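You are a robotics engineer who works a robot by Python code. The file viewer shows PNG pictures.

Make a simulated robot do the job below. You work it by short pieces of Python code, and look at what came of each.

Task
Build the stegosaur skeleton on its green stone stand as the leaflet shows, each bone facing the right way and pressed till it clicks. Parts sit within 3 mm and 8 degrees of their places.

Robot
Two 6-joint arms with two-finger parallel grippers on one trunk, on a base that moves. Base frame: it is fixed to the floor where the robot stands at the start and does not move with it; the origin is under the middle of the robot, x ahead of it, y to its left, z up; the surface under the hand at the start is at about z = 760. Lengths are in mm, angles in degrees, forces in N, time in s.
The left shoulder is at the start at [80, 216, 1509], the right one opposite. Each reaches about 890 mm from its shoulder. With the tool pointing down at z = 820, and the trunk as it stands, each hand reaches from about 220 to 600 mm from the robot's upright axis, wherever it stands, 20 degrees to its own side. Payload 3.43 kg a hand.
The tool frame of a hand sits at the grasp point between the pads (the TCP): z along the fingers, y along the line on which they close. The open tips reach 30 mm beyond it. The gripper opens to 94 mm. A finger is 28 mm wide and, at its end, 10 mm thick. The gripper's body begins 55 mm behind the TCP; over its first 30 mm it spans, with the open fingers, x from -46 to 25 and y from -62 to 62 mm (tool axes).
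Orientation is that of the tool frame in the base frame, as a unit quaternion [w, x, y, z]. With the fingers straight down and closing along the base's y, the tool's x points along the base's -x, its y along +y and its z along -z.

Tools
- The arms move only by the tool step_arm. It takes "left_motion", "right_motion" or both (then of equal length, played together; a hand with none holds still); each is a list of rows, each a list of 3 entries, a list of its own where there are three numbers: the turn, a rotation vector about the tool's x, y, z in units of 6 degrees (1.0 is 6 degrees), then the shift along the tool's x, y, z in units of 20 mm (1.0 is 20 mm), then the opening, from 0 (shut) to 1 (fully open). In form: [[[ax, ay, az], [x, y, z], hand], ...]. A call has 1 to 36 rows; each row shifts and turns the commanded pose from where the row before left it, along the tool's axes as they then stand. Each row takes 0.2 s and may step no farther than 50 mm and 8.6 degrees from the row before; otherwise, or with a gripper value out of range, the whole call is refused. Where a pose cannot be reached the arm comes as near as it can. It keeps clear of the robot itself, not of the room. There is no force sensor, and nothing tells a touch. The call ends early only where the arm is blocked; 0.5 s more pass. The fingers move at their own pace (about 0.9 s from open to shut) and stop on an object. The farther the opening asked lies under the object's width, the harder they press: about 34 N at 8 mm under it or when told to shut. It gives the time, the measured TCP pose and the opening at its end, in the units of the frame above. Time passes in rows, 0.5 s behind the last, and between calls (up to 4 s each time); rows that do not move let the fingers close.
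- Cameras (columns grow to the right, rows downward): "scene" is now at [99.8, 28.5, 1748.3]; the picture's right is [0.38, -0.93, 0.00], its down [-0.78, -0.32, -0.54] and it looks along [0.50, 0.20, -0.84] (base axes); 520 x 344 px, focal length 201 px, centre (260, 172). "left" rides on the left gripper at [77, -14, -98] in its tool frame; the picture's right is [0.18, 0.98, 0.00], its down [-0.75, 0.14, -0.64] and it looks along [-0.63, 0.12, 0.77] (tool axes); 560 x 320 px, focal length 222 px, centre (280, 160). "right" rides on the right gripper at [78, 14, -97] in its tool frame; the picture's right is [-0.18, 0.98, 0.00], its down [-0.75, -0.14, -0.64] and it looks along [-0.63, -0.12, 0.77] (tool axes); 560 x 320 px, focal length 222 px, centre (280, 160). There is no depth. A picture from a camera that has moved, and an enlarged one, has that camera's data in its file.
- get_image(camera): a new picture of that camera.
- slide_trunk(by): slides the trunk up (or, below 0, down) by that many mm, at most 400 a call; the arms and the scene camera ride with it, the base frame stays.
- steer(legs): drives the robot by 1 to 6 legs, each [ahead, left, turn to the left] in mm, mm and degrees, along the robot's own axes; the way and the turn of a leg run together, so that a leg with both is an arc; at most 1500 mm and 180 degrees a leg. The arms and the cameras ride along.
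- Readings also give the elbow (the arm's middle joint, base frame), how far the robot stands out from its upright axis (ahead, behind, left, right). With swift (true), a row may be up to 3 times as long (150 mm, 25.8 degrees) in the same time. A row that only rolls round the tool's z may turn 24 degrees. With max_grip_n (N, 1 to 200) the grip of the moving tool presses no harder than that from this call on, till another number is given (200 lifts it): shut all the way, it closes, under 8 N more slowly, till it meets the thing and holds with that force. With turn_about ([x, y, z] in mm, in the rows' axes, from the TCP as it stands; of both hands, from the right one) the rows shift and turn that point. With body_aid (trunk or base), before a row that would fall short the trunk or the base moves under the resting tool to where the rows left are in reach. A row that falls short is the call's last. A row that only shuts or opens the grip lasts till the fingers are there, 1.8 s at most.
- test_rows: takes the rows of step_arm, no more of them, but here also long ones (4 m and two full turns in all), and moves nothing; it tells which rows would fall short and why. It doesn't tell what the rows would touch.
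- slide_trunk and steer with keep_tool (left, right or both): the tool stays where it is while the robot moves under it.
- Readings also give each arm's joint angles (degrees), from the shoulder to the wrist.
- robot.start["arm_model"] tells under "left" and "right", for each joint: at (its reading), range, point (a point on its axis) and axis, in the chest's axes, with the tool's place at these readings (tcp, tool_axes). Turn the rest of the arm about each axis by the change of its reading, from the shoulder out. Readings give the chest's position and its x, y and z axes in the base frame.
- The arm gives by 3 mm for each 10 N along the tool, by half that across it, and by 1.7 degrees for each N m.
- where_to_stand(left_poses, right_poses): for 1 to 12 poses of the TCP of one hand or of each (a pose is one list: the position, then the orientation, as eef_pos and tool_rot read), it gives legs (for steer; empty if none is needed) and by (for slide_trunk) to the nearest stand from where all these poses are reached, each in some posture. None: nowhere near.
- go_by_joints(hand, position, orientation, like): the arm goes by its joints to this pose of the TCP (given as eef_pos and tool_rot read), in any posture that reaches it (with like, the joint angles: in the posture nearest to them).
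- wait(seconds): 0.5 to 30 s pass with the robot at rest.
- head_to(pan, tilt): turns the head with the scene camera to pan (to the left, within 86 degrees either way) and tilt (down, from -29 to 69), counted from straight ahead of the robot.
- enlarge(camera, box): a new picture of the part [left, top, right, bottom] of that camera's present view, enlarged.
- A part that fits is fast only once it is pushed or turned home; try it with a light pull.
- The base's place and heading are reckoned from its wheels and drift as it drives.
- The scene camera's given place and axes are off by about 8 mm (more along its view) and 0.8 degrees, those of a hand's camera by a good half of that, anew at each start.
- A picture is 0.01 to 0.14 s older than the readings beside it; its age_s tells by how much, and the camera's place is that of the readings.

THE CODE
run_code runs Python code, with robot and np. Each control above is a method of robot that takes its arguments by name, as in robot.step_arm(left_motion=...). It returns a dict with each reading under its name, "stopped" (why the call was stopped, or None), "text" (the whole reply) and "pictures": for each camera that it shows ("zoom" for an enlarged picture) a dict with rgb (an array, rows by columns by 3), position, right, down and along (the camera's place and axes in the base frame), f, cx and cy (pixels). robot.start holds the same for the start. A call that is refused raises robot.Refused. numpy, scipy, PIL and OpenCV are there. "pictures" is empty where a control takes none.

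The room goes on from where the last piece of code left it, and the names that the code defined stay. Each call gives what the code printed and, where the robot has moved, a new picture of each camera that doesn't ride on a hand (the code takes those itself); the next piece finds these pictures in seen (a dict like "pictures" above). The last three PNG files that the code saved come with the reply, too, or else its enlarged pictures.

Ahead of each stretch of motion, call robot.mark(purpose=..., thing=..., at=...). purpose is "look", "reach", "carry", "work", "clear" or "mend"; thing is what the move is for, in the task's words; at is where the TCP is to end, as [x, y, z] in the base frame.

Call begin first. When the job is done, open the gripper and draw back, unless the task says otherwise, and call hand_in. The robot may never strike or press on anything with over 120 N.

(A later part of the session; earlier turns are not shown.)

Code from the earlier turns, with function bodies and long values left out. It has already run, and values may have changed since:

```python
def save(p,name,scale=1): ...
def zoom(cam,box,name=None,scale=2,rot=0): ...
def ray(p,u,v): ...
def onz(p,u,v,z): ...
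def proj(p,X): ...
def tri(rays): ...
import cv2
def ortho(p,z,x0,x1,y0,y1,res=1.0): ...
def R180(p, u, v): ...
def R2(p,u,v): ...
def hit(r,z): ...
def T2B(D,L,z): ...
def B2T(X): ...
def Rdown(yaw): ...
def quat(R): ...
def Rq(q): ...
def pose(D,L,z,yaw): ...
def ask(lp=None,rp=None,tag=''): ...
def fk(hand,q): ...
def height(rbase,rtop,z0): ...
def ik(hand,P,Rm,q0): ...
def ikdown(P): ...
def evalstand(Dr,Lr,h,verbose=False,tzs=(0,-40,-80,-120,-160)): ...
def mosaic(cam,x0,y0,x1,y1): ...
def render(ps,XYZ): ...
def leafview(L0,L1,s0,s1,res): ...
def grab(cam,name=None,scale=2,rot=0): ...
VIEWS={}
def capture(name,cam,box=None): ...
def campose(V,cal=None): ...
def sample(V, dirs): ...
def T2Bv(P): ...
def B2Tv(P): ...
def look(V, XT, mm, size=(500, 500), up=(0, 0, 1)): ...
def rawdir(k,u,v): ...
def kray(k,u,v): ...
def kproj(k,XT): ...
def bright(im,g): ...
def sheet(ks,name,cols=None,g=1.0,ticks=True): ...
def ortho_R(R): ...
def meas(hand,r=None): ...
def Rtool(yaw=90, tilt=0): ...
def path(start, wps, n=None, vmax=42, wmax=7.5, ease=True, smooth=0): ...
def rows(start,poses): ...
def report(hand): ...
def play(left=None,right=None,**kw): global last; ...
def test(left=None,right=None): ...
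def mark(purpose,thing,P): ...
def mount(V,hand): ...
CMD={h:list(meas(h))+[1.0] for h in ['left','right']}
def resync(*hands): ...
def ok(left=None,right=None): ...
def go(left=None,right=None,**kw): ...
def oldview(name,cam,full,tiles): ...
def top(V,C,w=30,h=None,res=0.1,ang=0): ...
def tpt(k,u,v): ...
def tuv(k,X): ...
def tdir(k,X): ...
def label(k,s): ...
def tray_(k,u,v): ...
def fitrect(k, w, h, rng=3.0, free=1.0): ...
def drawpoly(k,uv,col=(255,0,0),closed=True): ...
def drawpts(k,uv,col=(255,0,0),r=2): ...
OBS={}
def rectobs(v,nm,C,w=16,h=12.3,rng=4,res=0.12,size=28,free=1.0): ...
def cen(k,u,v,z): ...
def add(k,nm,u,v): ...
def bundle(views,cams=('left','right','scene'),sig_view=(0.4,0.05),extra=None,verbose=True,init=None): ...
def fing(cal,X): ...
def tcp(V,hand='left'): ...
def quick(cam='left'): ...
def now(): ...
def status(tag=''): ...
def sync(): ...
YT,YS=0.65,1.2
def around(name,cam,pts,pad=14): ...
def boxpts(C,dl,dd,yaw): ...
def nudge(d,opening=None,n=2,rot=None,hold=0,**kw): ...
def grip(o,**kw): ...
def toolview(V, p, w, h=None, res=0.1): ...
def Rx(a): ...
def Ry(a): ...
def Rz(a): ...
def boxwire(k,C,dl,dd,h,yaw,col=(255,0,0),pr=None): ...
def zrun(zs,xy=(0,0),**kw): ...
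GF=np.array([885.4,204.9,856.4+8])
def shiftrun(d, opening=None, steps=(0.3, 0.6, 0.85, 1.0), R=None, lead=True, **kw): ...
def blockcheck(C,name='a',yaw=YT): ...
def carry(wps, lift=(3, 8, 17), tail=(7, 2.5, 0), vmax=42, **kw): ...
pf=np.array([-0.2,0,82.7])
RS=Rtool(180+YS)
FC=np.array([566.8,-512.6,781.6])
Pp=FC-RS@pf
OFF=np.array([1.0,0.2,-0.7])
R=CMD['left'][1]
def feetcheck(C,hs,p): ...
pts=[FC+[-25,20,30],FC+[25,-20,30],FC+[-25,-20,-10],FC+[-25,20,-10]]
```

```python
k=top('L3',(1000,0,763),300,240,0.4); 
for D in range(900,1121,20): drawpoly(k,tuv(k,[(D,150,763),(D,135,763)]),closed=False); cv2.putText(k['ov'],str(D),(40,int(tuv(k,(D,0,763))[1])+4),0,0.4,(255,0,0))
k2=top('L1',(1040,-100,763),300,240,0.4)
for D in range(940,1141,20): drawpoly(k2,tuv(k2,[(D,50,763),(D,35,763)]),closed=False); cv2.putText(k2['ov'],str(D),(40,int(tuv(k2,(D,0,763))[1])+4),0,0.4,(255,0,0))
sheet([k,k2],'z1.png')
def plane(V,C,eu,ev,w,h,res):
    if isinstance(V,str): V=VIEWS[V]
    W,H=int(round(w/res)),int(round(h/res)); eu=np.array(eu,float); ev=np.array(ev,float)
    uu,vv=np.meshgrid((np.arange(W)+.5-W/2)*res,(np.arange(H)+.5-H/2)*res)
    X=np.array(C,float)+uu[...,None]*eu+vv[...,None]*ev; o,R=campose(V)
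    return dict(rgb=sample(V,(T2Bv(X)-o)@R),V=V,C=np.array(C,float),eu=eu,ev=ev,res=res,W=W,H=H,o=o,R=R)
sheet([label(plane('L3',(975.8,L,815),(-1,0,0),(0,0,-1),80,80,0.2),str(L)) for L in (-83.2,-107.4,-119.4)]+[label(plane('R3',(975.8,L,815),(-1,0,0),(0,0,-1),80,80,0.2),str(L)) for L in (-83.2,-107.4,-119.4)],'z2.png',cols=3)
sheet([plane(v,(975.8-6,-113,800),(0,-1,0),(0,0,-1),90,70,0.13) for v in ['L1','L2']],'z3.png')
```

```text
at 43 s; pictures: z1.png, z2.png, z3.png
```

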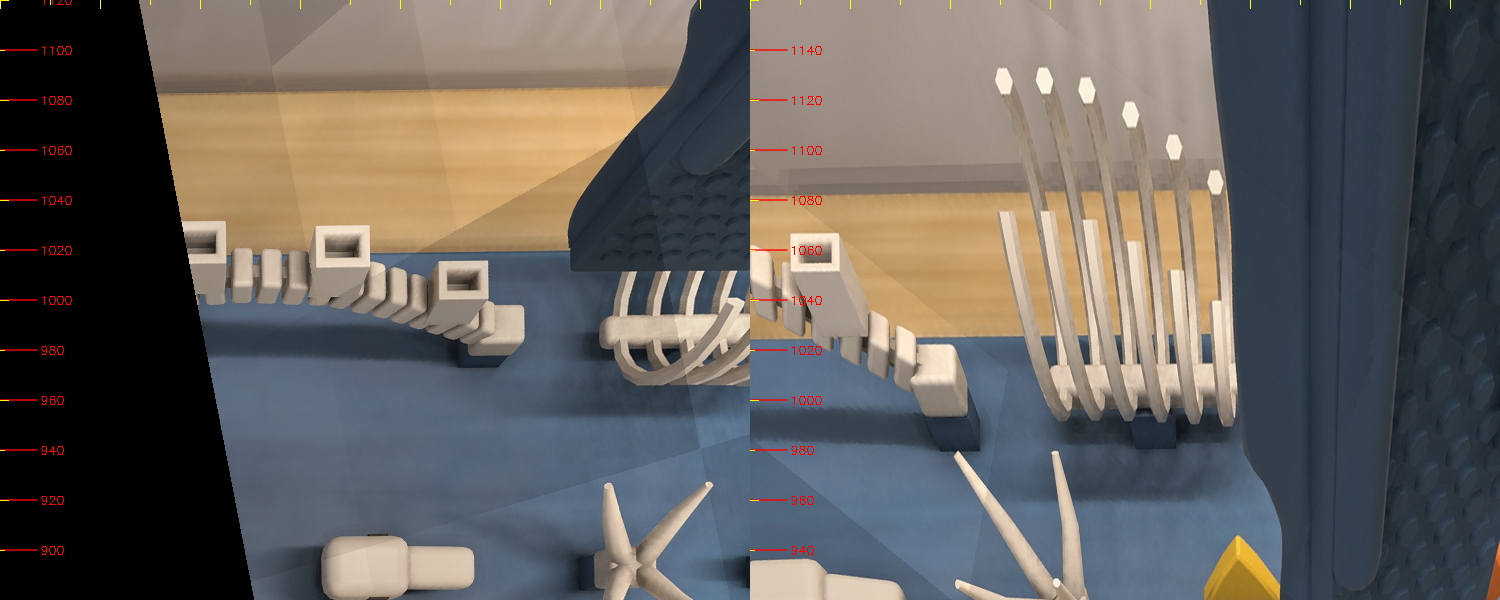

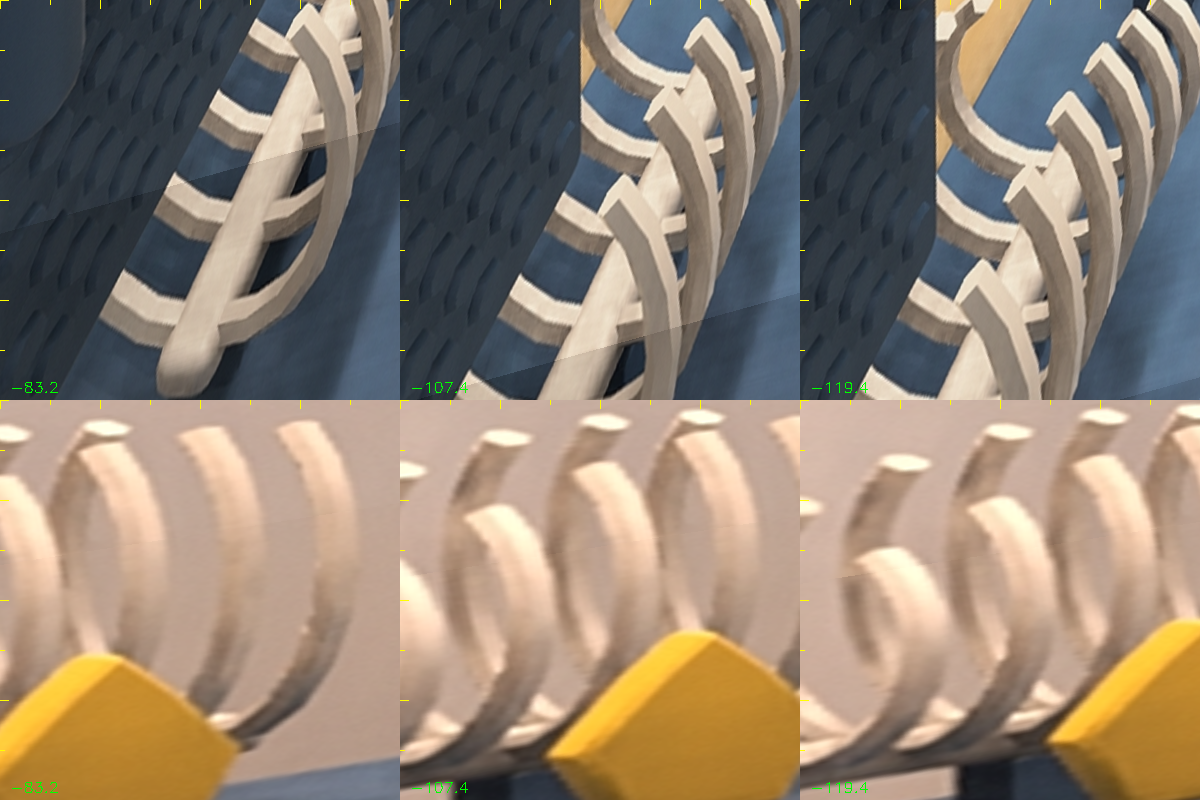

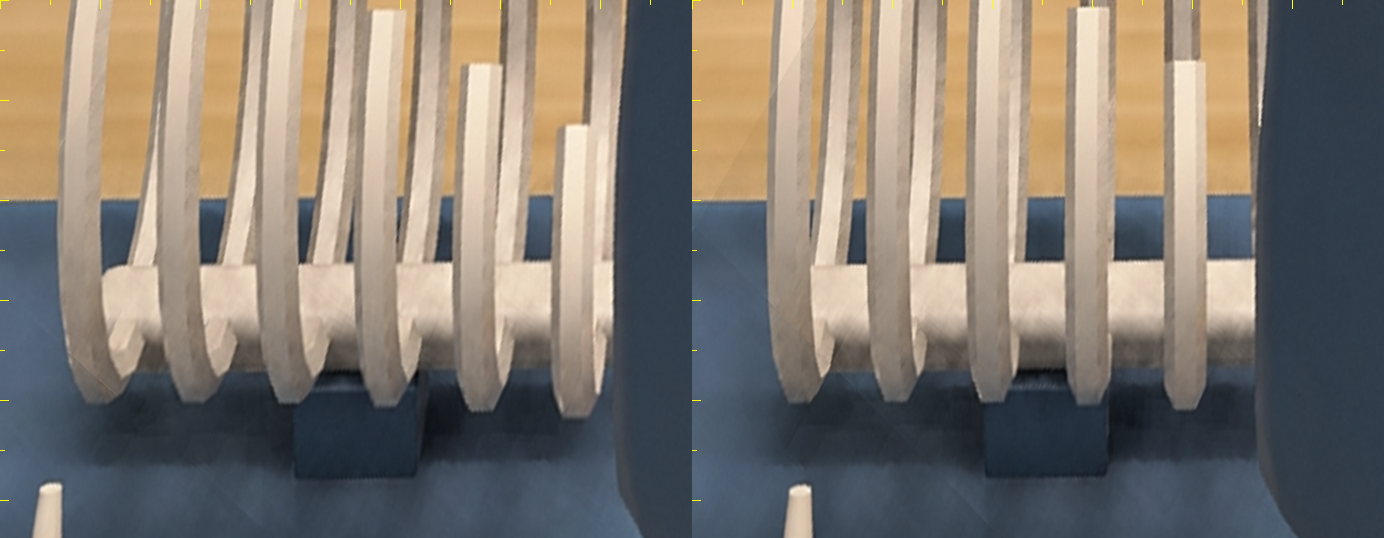

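```python
def release(opening,dz=-3.0):
    P,R,o=CMD['left']; go(left=[[P+[0,0,dz],R,0],[P+[0,0,dz],R,opening]]); status()
mark('clear','front legs',Pp+[0,0,45])
release(0.66,-3.5)
RT90=Rtool(90+YT); GR=np.array([975.9,-113.7,838]); P,R,o=CMD['left']
mark('reach','ribcage',GR)
carry([(P+[10,0,48],R,0.7),((720,-400,920),Rtool(150),0.82),((880,-200,915),Rtool(110),0.82),(GR-OFF+[0,0,52],RT90,0.82)],lift=(6,18,32),tail=(6,0))
around('a','left',[GR+[35,40,10],GR+[-35,40,10],GR+[35,-35,0],GR+[-35,-35,0],GR+[0,40,-60]],pad=6)
P,R=tcp('a')
k=top('a',(976,-113.7,786),80,60,0.1); drawpoly(k,tuv(k,boxpts((975.9,-113.7,786),72,10,YT)))
k2=plane('a',(975.9,-107.6,820),(-1,0,0),(0,0,-1),90,90,0.15); drawpts(k2,tuv(k2,[(975.9+20.4,-107.6,847.7),(975.9-20.4,-107.6,847.7)]))
sheet([k,k2],'z1.png')
```

```text
left meas [ 564.72 -512.16  859.9 ] err [-0.88  0.64 -3.9 ] rot err [-0.1  -0.33  0.22] w 62.4 q [-31.8, 12.1, 0.0, 71.7, -0.3, -83.7, 82.6] elbow [ 518.66 -202.04 1138.9 ] trunk [-815.0, 25.0]
 tcp [ 566.84 -512.19  861.59] minus cmd [ 1.24  0.62 -2.21] rot [-0.01 -0.27  0.06] w 62.4
20 rows
left meas [ 975.31 -113.13  890.2 ] err [ 0.41  0.77 -0.5 ] rot err [ 0.31 -0.1  -0.02] w 76.5 q [46.8, 20.5, 0.0, 64.8, -0.2, -85.3, -86.7] elbow [ 661.07  -98.67 1160.5 ] trunk [-815.0, 25.0]
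 tcp [ 977.55 -114.42  889.01] minus cmd [ 2.65 -0.52 -1.69] rot [ 0.19 -0.13 -0.05] w 76.5
at 48 s; pictures: scene, z1.png
```

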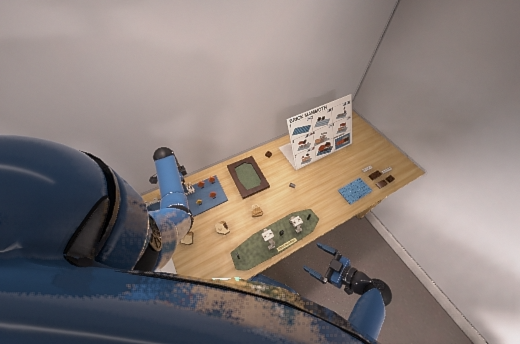

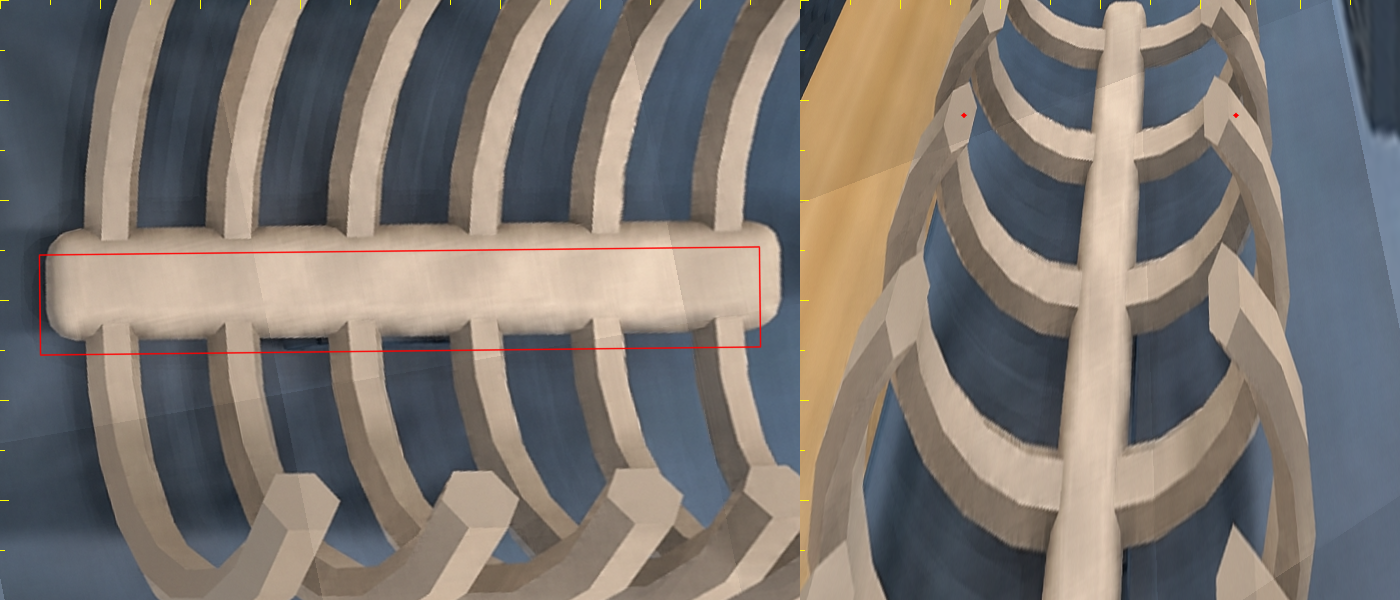

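```python
mark('reach','ribcage',GR)
shiftrun((0.3,-0.3,-51.5),opening=0.76,steps=(0.25,0.55,0.8,0.95,1.0))
def ribcheck(name,zb):
    P,R=now(); around(name,'left',[P+[35,40,10],P+[-35,40,10],P+[35,-35,0],P+[-35,-35,0],P+[0,40,-60]],pad=6)
    k=toolview(name,(0,0,zb),60,90,0.13); drawpoly(k,[(k['W']/2,0),(k['W']/2,k['H'])],closed=False); drawpoly(k,[(0,k['H']/2),(k['W'],k['H']/2)],closed=False)
    P,R=tcp(name); k2=plane(name,P+R@[6,0,10],R@[0,-1,0],R@[0,0,1],90,90,0.13); drawpoly(k2,[(k2['W']/2,0),(k2['W']/2,k2['H'])],closed=False)
    drawpts(k2,tuv(k2,[P+R@[6,s*20.4,zb-61.7] for s in (1,-1)]))
    return [k,k2]
sheet(ribcheck('a',838-786),'z1.png')
```

```text
left meas [ 975.89 -113.68  839.3 ] err [0.69 0.52 0.1 ] rot err [ 0.2   0.1  -0.13] w 71.2 q [46.8, 24.1, 0.0, 49.7, -0.2, -73.9, -86.7] elbow [ 681.74  -99.66 1169.6 ] trunk [-815.0, 25.0]
 tcp [ 977.52 -113.74  839.26] minus cmd [2.32 0.46 0.06] rot [ 0.27 -0.   -0.01] w 71.2
at 49 s; pictures: scene, z1.png
```

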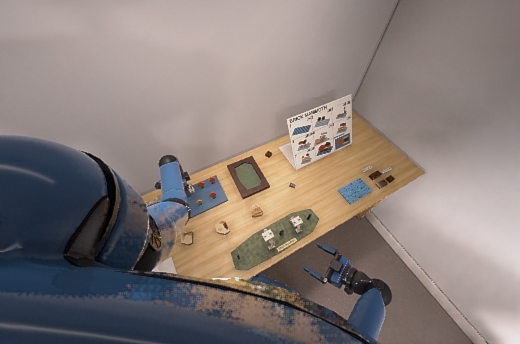

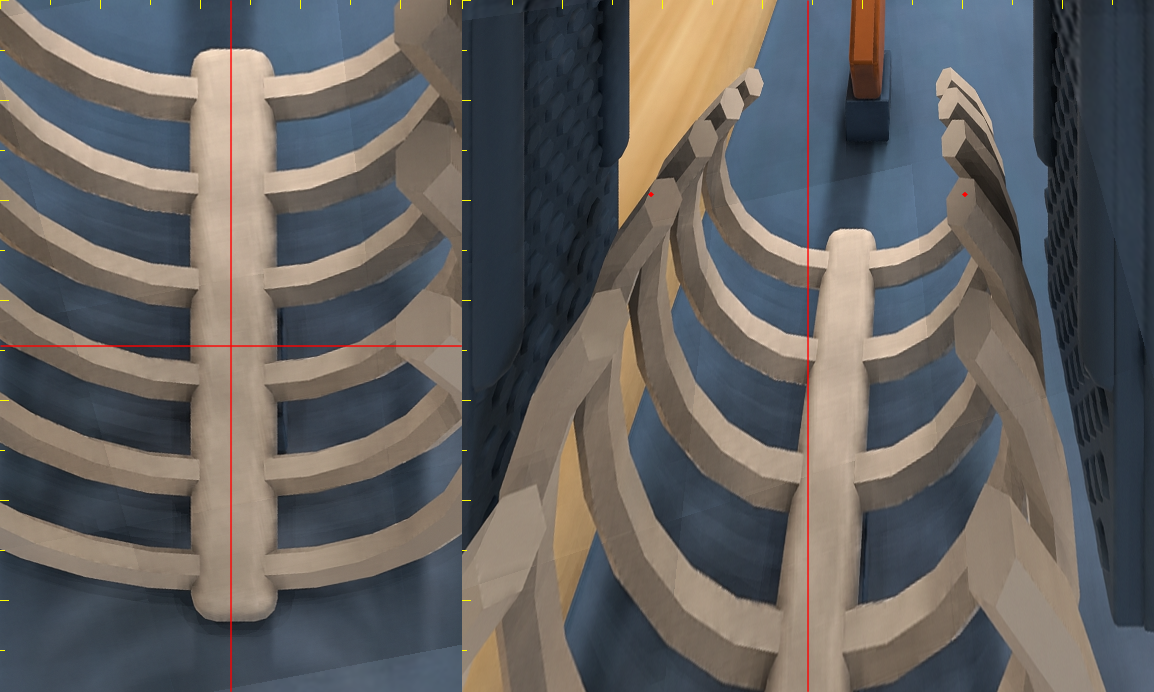

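```python
grip(0.0,max_grip_n=25); status()
sheet(ribcheck('g0',53.3),'z1.png')
```

```text
left meas [ 976.06 -113.8   839.6 ] err [0.86 0.4  0.4 ] rot err [ 0.2   0.1  -0.13] w 60.5 q [46.8, 24.2, 0.0, 49.6, -0.2, -73.9, -86.6] elbow [ 679.68 -100.75 1168.3 ] trunk [-815.0, 25.0]
 tcp [ 977.66 -113.91  839.54] minus cmd [2.46 0.29 0.34] rot [ 0.28  0.06 -0.01] w 60.5
at 51 s; pictures: scene, z1.png
```

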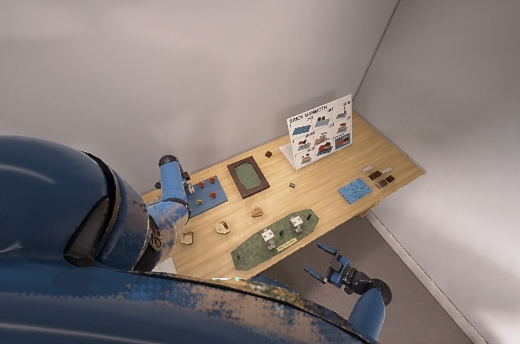

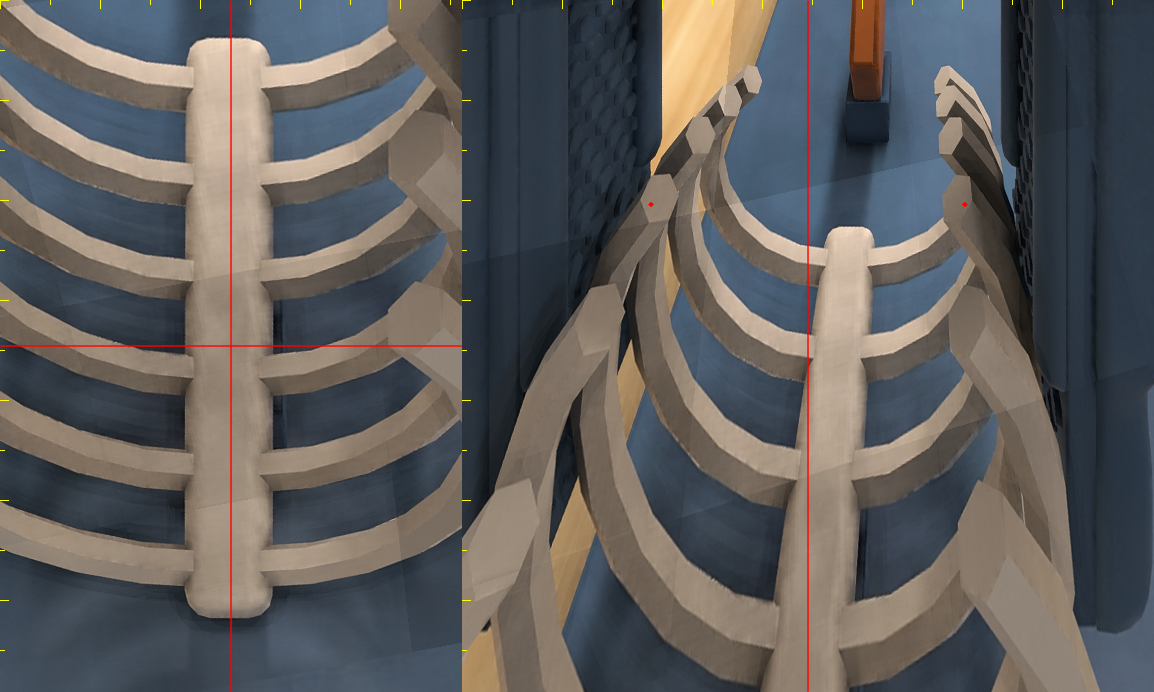

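```python
pr_=np.array([-1.2,0.3,57.9]); RS90=Rtool(90+YS); RC=np.array([565.16,-438.6,815.6]); Pp=RC-RS90@pr_
OFFS=np.array([1.4,0.4,-2.0])
mark('carry','ribcage',Pp); R=CMD['left'][1]
carry([((965,-122,905),R,0),((800,-320,935),RS90,0),((670,-436,935),RS90,0),(Pp-OFFS+[12,0,55],RS90,0),(Pp-OFFS+[0,0,14],RS90,0)],vmax=40)
def pegcheck(C,mm=40,up=20,lmm=40,box=(16,12.2,10),g=0.75):
    C=np.array(C,float)
    around('a','left',[C+[14,18,0],C+[-14,-18,0],C+[14,-18,up],C+[-14,18,up]],pad=6); around('b','right',[C+[0,22,up+8],C+[0,-22,-10],C+[0,22,-10],C+[0,-22,up+8]],pad=4)
    k=look('a',C+[0,0,4],lmm,(700,600),up=(0,-1,0)); boxwire(k,C,*box,YS)
    k2=look('b',C+[0,0,7],mm,(700,600)); return [k,k2]
ks=pegcheck(RC,50,lmm=60); P,R=tcp('a'); print('root minus socket',P+R@pr_-RC); sheet(ks,'z1.png',g=0.7)
```

```text
23 rows
left meas [ 564.75 -437.3   888.4 ] err [ 1.32  0.5  -1.1 ] rot err [ 0.41 -0.05 -0.01] w 60.5 q [-30.2, -0.6, 0.0, 92.2, -0.2, -91.8, -9.1] elbow [ 507.31 -124.23 1116.6 ] trunk [-815.0, 25.0]
 tcp [ 564.49 -437.7   887.72] minus cmd [ 1.05  0.11 -1.78] rot [ 0.21 -0.24  0.09] w 60.5
root minus socket [-0.1  -0.08 14.21]
at 56 s; pictures: scene, z1.png
```

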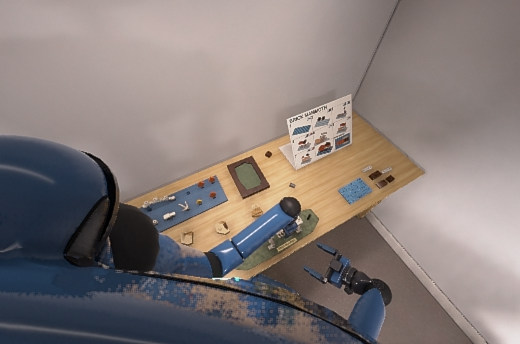

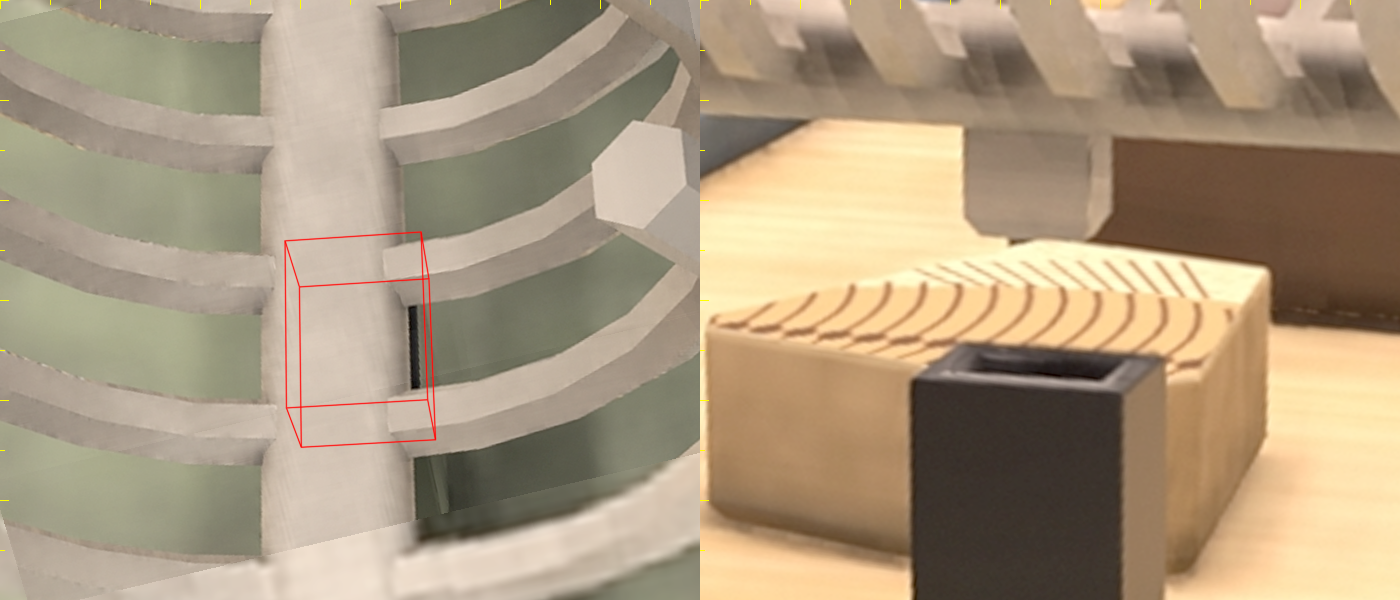

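```python
def presspull(C,gap,xy=(0,0),over=6,pull=2.0,off=-1.8,mm=40,pts=None,dopull=True):
    n=int(np.ceil((gap+over)/3.4)); zs=list(-np.linspace(0,gap+over,n+1)[1:])
    zrun(zs,xy=xy); C=np.array(C,float)
    pts=pts or [C+[0,20,18],C+[0,-20,-10],C+[0,20,-10],C+[0,-20,18]]
    around('b','right',pts,pad=4); ks=[label(look('b',C+[0,0,3],mm,(700,500)),'pressed')]
    if dopull:
        z=(now()[0][2]+meas('left')[0][2])/2; dz=z-off+pull-CMD['left'][0][2]; print('pull by',dz)
        zrun([dz*0.55,dz]); around('c','right',pts,pad=4); ks.append(label(look('c',C+[0,0,3],mm,(700,500)),'pulled'))
    return ks
mark('work','ribcage',Pp)
sheet(presspull(RC,14.2,xy=(0.4,0),mm=50),'z1.png',g=0.75)
```

```text
left meas [ 566.02 -437.61  870.3 ] err [2.18 0.19 1.  ] rot err [ 0.31 -0.1   0.09] w 60.5 q [-30.1, -0.2, 0.0, 88.5, -0.2, -88.6, -9.2] elbow [ 505.1  -129.06 1121.7 ] trunk [-815.0, 25.0]
 tcp [ 565.93 -436.88  869.16] minus cmd [ 2.09  0.93 -0.14] rot [ 0.29 -0.06  0.08] w 60.5
pull by 4.2310678083524635
left meas [ 565.8  -437.58  870.3 ] err [ 1.96  0.23 -3.23] rot err [ 0.31 -0.1   0.09] w 60.5 q [-30.2, -0.3, 0.0, 88.8, -0.3, -88.7, -9.1] elbow [ 507.26 -128.17 1121.8 ] trunk [-815.0, 25.0]
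 tcp [ 565.75 -436.91  869.23] minus cmd [ 1.92  0.9  -4.3 ] rot [ 0.26 -0.17  0.08] w 60.5
at 58 s; pictures: scene, z1.png
```

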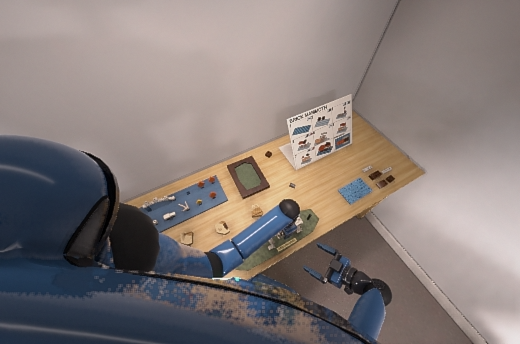

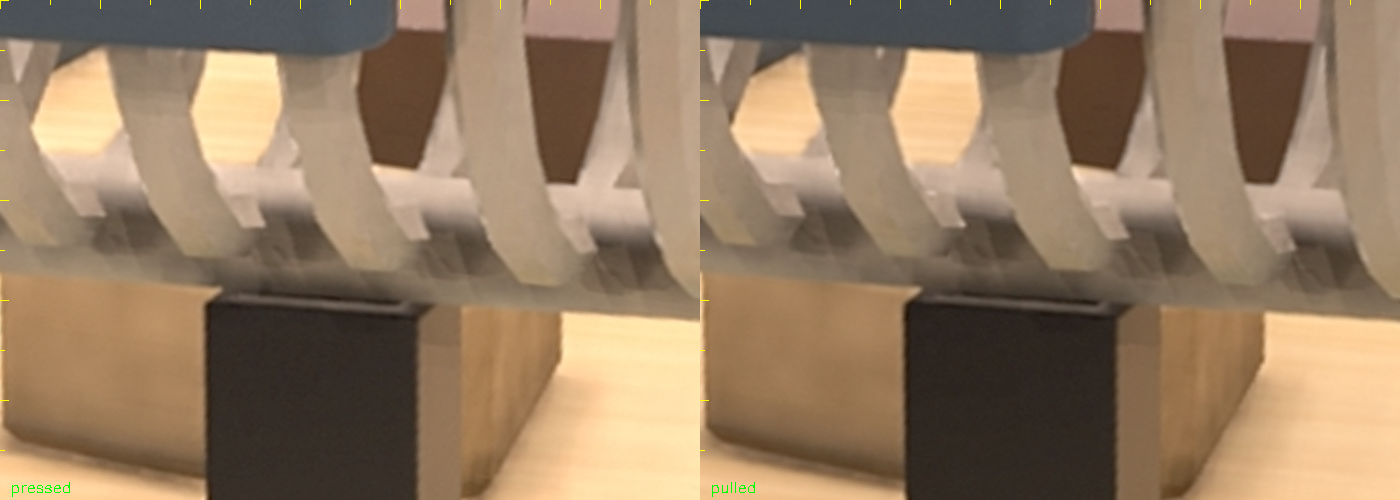

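```python
mark('work','ribcage',Pp)
sheet(presspull(RC,3.0,over=5.5,pull=3.2,mm=50),'z1.png',g=0.75)
```

```text
left meas [ 566.02 -437.61  870.2 ] err [2.18 0.19 5.17] rot err [ 0.36 -0.2   0.09] w 60.5 q [-30.0, 0.0, 0.0, 88.2, -0.2, -88.5, -9.3] elbow [ 507.28 -125.95 1121.4 ] trunk [-815.0, 25.0]
 tcp [ 565.86 -436.94  869.05] minus cmd [2.02 0.87 4.02] rot [ 0.31 -0.12  0.1 ] w 60.5
pull by 9.59541423938208
left meas [ 566.02 -437.61  870.2 ] err [ 2.18  0.19 -4.43] rot err [ 0.31 -0.1   0.09] w 60.5 q [-30.1, -0.4, 0.0, 88.9, -0.3, -88.7, -9.2] elbow [ 505.37 -127.02 1118.5 ] trunk [-815.0, 25.0]
 tcp [ 565.96 -436.91  869.1 ] minus cmd [ 2.13  0.9  -5.53] rot [ 0.28 -0.15  0.09] w 60.5
at 59 s; pictures: scene, z1.png
```

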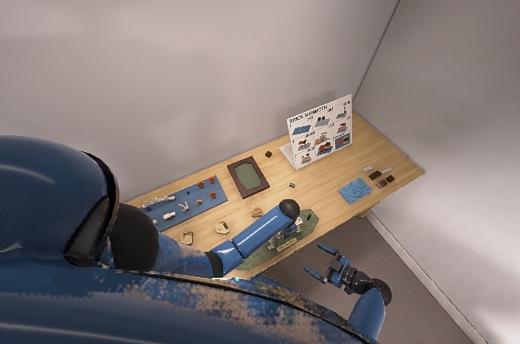

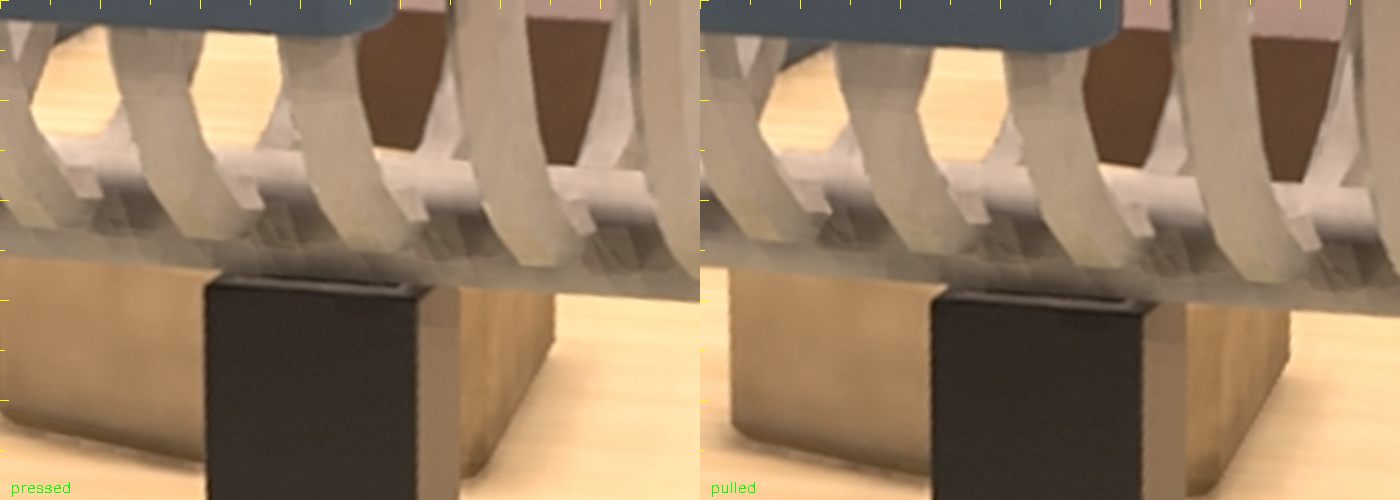

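```python
mark('clear','ribcage',Pp+[0,0,60])
release(0.8,-3.2)
P,R,o=CMD['left']; GS=np.array([974.4,24,856.4])
mark('reach','spine',GS)
pl=[[P+[0,0,z],R,0.8] for z in (6,18,38,60)]; pl+=path(pl[-1],[((590,-405,962),R,0.8)],n=3,ease=False)
go(left=pl); status()
capture('L6','left',[170,0,420,215]); capture('R6','right',[170,20,400,150])
HS=np.array([563.45,-362.5,892]); FS=np.array([566.8,-512.6,856.4])
ks=[]
for C in (HS,FS):
    k=top('L6',C,56,44,0.08); drawpoly(k,tuv(k,boxpts(C,42.2,12.3,YS))); ks.append(k)
sheet(ks,'z1.png')
sheet([look('R6',(565,-438,850),240,(1400,800))],'z2.png')
```

```text
left meas [ 564.57 -437.04  867.3 ] err [ 0.74  0.76 -4.13] rot err [ 0.36 -0.2   0.09] w 75.4 q [-30.2, -0.3, 0.0, 88.3, -0.2, -88.2, -9.1] elbow [ 506.89 -126.65 1123.3 ] trunk [-815.0, 25.0]
 tcp [ 565.88 -436.16  867.71] minus cmd [ 2.04  1.64 -3.72] rot [ 0.34 -0.13  0.08] w 75.4
left meas [ 590.95 -405.93  960.  ] err [ 0.95 -0.93 -2.  ] rot err [ 0.31 -0.1   0.09] w 75.4 q [-24.6, -4.2, 0.0, 108.7, -0.2, -104.5, -14.8] elbow [ 505.3  -103.58 1119.7 ] trunk [-815.0, 25.0]
 tcp [ 591.08 -405.08  957.27] minus cmd [ 1.08 -0.08 -4.73] rot [ 0.15 -0.15  0.01] w 75.4
at 62 s; pictures: scene, z1.png, z2.png
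```

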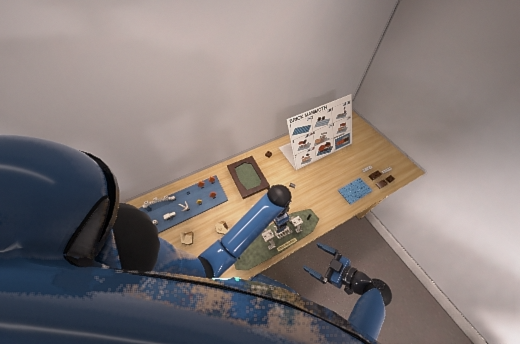

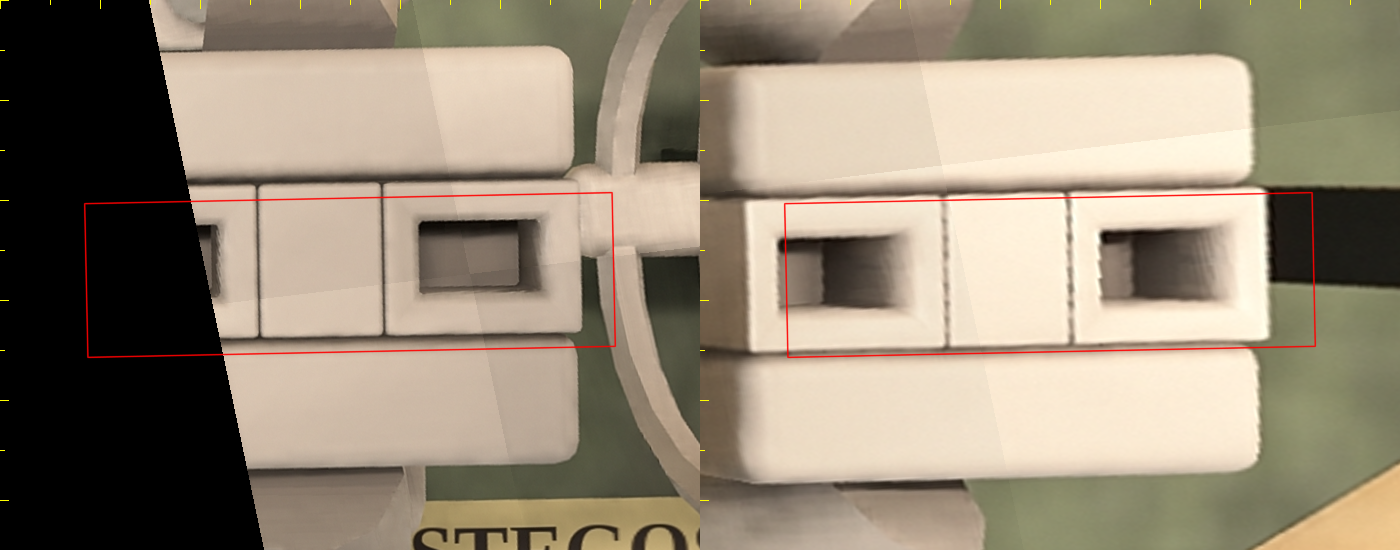

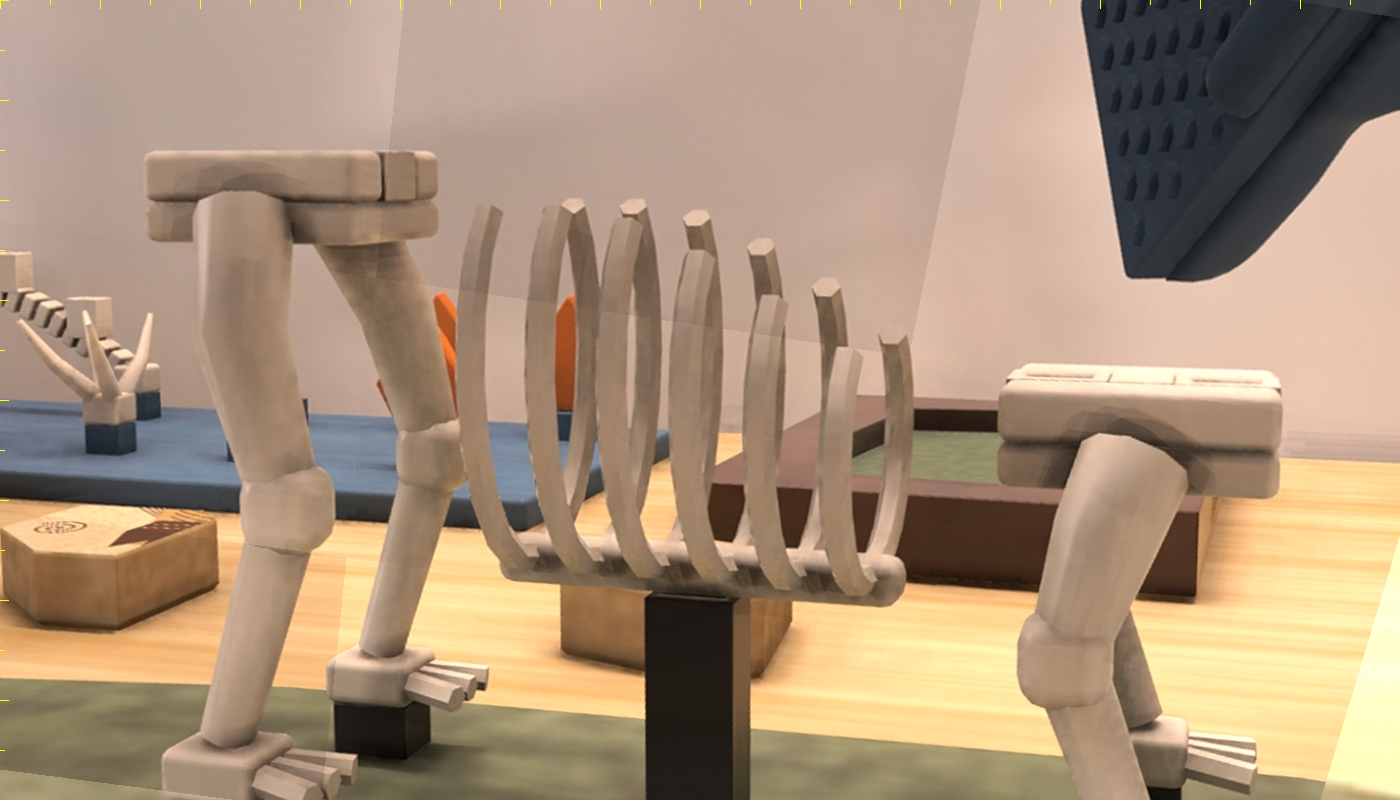

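```python
OFF=np.array([1.3,0.3,-0.5])
mark('reach','spine',GS)
carry([((740,-305,950),RT90,0.6),((890,-120,925),RT90,0.45),(GS-OFF+[0,0,36],RT90,0.42)],lift=(),tail=(6,0))
capture('L7','left',[215,0,350,200])
P,R=tcp('L7')
ks=[]
for nm,C in [('sp1',(973.85,70.4,849.5)),('sp2',(974.44,28.25,846.4)),('sp3',(974.75,-13.7,827.0))]:
    k=rectobs('L7',nm,C,16.1,12.3,res=0.08); ks.append(k); print(nm,k['cen'],k['size'])
sheet(ks,'z1.png')
sheet([plane('L4',(974-6.5,22,815),(0,-1,0),(0,0,-1),160,90,0.12)],'z2.png')
sheet([look('L7',(974,30,830),130,(800,900),up=(0,-1,0))],'z3.png')
```

```text
17 rows
left meas [973.6   24.61 892.1 ] err [ 0.5   0.91 -0.8 ] rot err [0.   0.   0.03] w 40.5 q [63.4, 22.8, 0.0, 61.6, 0.0, -84.5, -103.3] elbow [ 670.49  -49.29 1165.1 ] trunk [-815.0, 25.0]
 tcp [974.15  24.74 891.96] minus cmd [ 1.05  1.04 -0.94] rot [-0.02 -0.02 -0.01] w 40.5
sp1 [973.53  71.12 849.5 ] (np.float64(17.227000000000004), np.float64(13.161000000000001))
sp2 [973.32  25.37 846.4 ] (np.float64(16.422), np.float64(12.546000000000001))
sp3 [974.99 -13.78 827.  ] (np.float64(16.422), np.float64(12.546000000000001))
at 66 s; pictures: scene, z1.png, z2.png, z3.png
```

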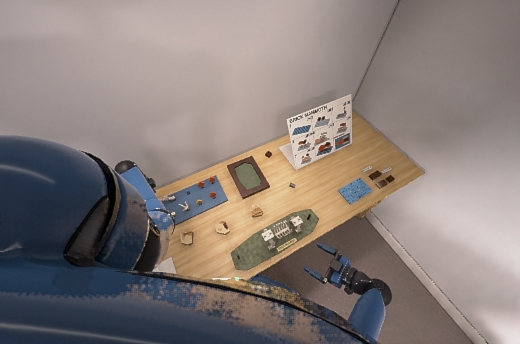

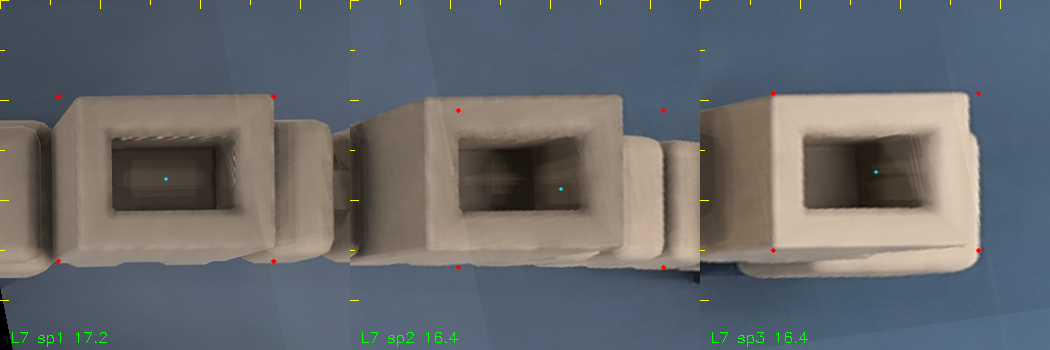

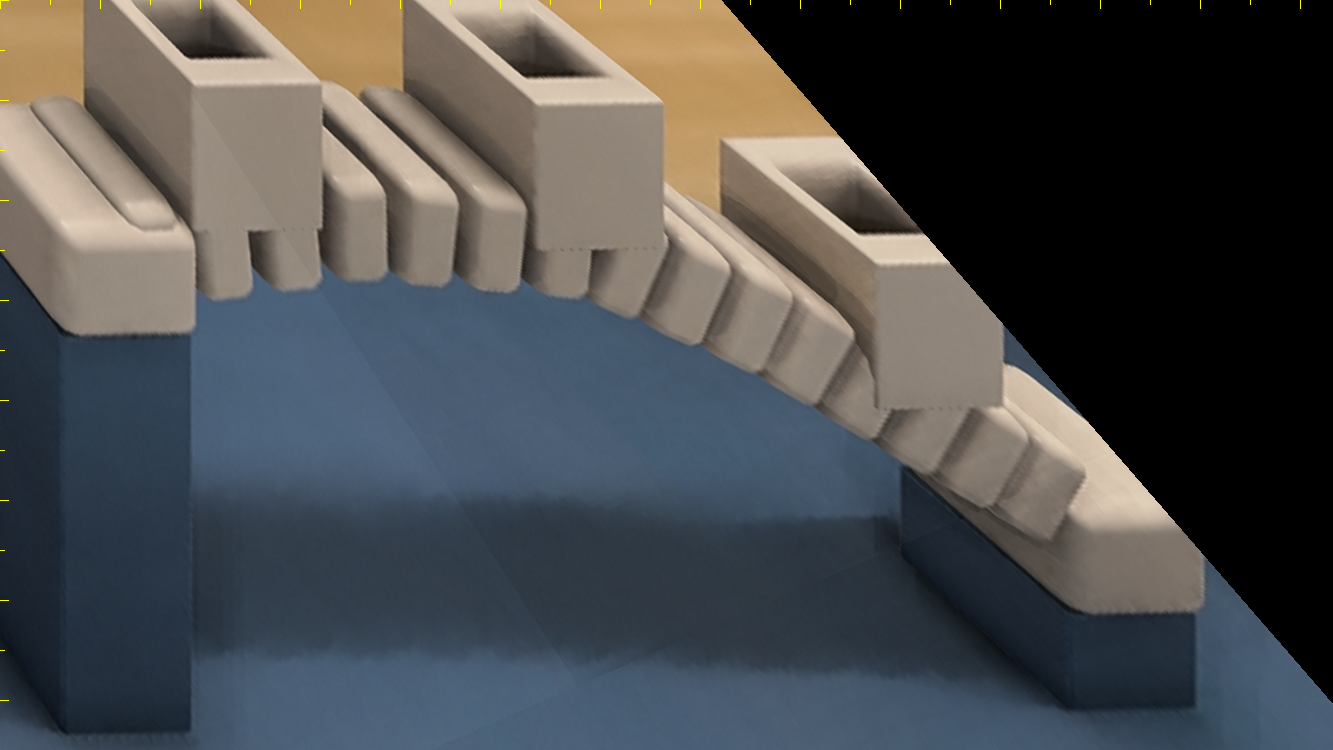

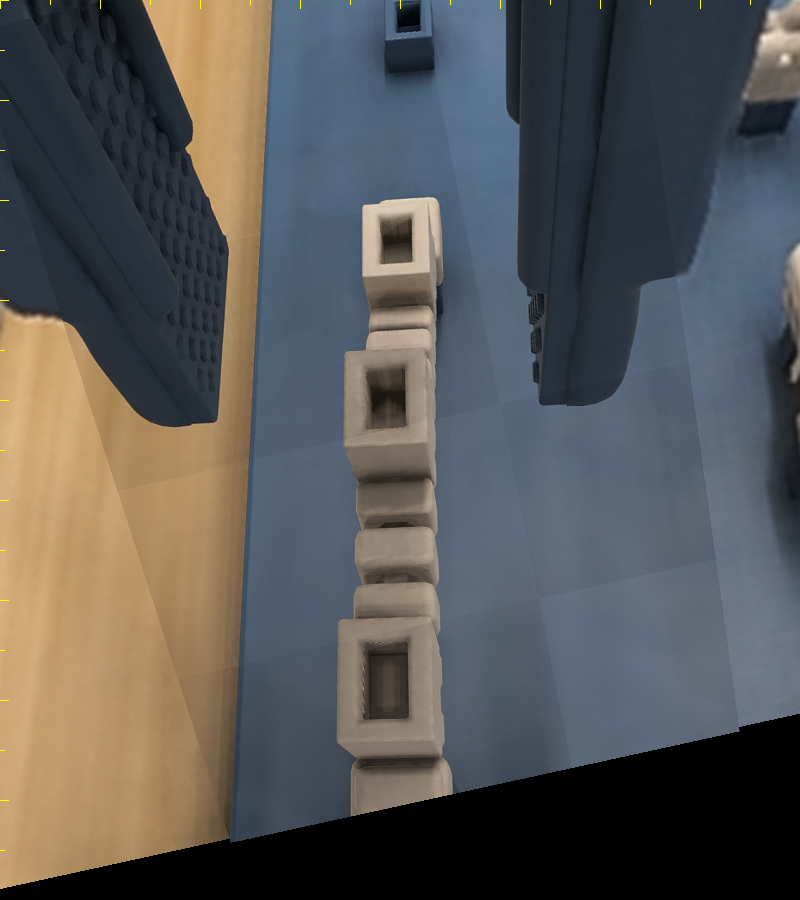

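```python
for n in ['sp1','sp2','sp3']: OBS.pop(('L7',n))
mark('reach','spine',GS)
shiftrun((0.3,-0.2,-35.8),opening=0.24,steps=(0.3,0.65,0.9,1.0))
def cross(k,col=(255,0,0)):
    drawpoly(k,[(k['W']/2,0),(k['W']/2,k['H'])],col,closed=False); drawpoly(k,[(0,k['H']/2),(k['W'],k['H']/2)],col,closed=False); return k
def spinecheck(name):
    capture(name,'left',[235,0,325,200]); 
    return [cross(toolview(name,p,28,28,0.08)) for p in [(46.1,0,6.9),(3.95,0,10),(-38,0,29.4)]]
sheet(spinecheck('a'),'z1.png')
```

```text
left meas [975.44  24.74 857.4 ] err [2.04 1.24 0.3 ] rot err [ 0.31 -0.1   0.13] w 22.7 q [63.2, 25.1, 0.0, 51.4, -0.3, -76.4, -103.1] elbow [ 683.22  -47.89 1171.5 ] trunk [-815.0, 25.0]
 tcp [975.71  26.26 856.77] minus cmd [ 2.31  2.76 -0.33] rot [ 0.28 -0.07 -0.02] w 22.7
at 67 s; pictures: scene, z1.png
```

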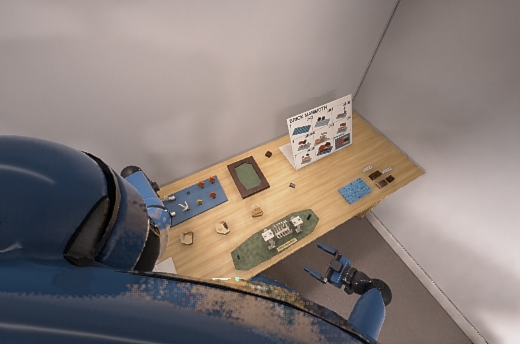

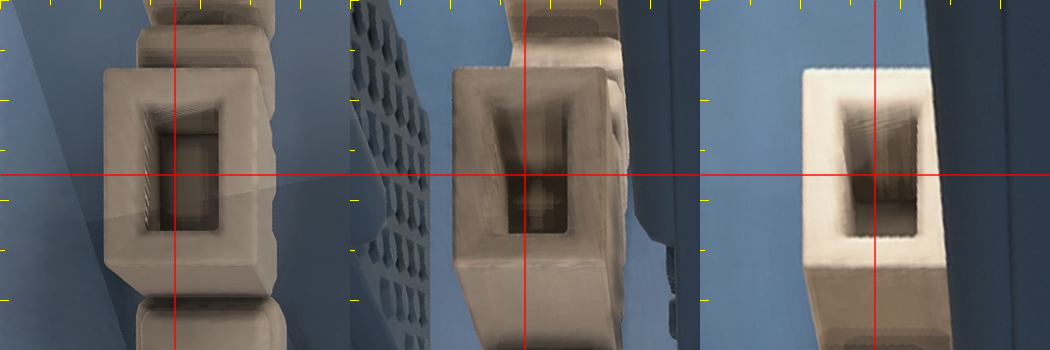

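```python
grip(0.0,max_grip_n=200); status()
sheet(spinecheck('g0'),'z1.png')
```

```text
left meas [975.52  24.68 857.9 ] err [2.12 1.18 0.8 ] rot err [ 0.31 -0.1   0.13] w 11.8 q [63.2, 25.1, 0.0, 51.5, -0.3, -76.5, -103.1] elbow [ 683.22  -47.89 1171.5 ] trunk [-815.0, 25.0]
 tcp [974.68  25.11 856.33] minus cmd [ 1.28  1.61 -0.77] rot [ 0.25 -0.16  0.09] w 11.8
at 68 s; pictures: scene, z1.png
```

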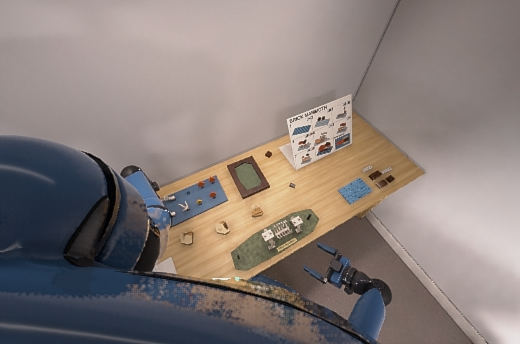

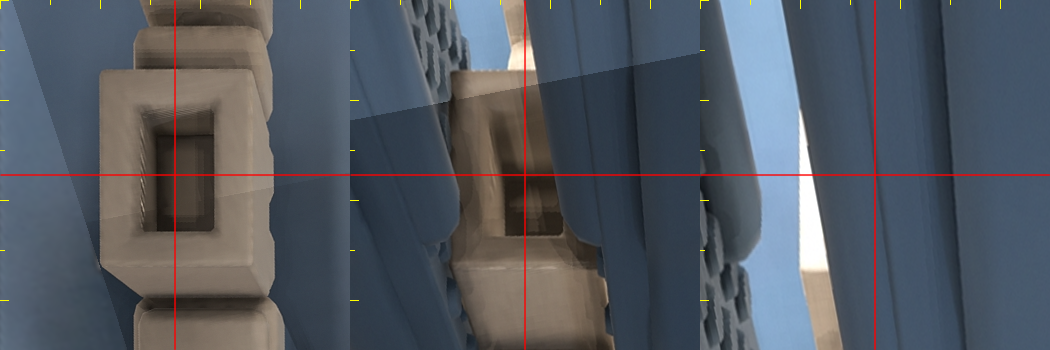

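```python
psL=np.array([61.5,0,37.4]); psR=np.array([-62.6,0,73.1]); RS90=Rtool(90+1.1)
SL=np.array([564.3,-374.7,890]); SR=np.array([566.6,-499.1,854.4]); Pp=(SL+SR)/2-RS90@(psL+psR)/2; print(Pp)
OFFS=np.array([1.2,0.2,-2.2])
mark('carry','spine',Pp); R=CMD['left'][1]
carry([((968,18,925),R,0),((900,-130,950),R,0),((780,-330,968),RS90,0),((660,-434,970),RS90,0),(Pp-OFFS+[10,0,38],RS90,0),(Pp-OFFS+[0,0,14],RS90,0)],vmax=42)
P,R=now(); print(P+R@psL-SL,P+R@psR-SR)
capture('a','left',[225,0,335,110]); around('b','right',[SL+[0,20,25],SL+[0,-20,-10],SR+[0,-25,25],SR+[0,-20,-10]],pad=4)
k=look('a',SL+[0,0,6],44,(700,600),up=(0,-1,0)); boxwire(k,SL,16,12.3,0.01,YS); P,R=tcp('a'); boxwire(k,P+R@(psL-[0,0,11.5]),16,13,11.5,YS,(0,255,255))
sheet([k],'z1.png')
sheet([look('b',SL+[0,0,7],44,(700,500)),look('b',SR+[0,0,7],44,(700,500))],'z2.png')
```

```text
[ 565.44 -436.35  927.45]
24 rows
left meas [ 565.64 -434.6   940.8 ] err [ 1.4   1.95 -2.85] rot err [ 0.11 -0.2   0.09] w 11.8 q [-29.8, -0.9, 0.0, 102.1, -0.1, -101.3, -9.6] elbow [ 504.33 -124.39 1119.3 ] trunk [-815.0, 25.0]
 tcp [ 566.62 -434.53  941.11] minus cmd [ 2.38  2.02 -2.54] rot [ 0.1  -0.06  0.04] w 11.8
[ 1.13  1.72 13.82] [ 1.34  2.11 13.5 ]
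at 73 s; pictures: scene, z1.png, z2.png
```

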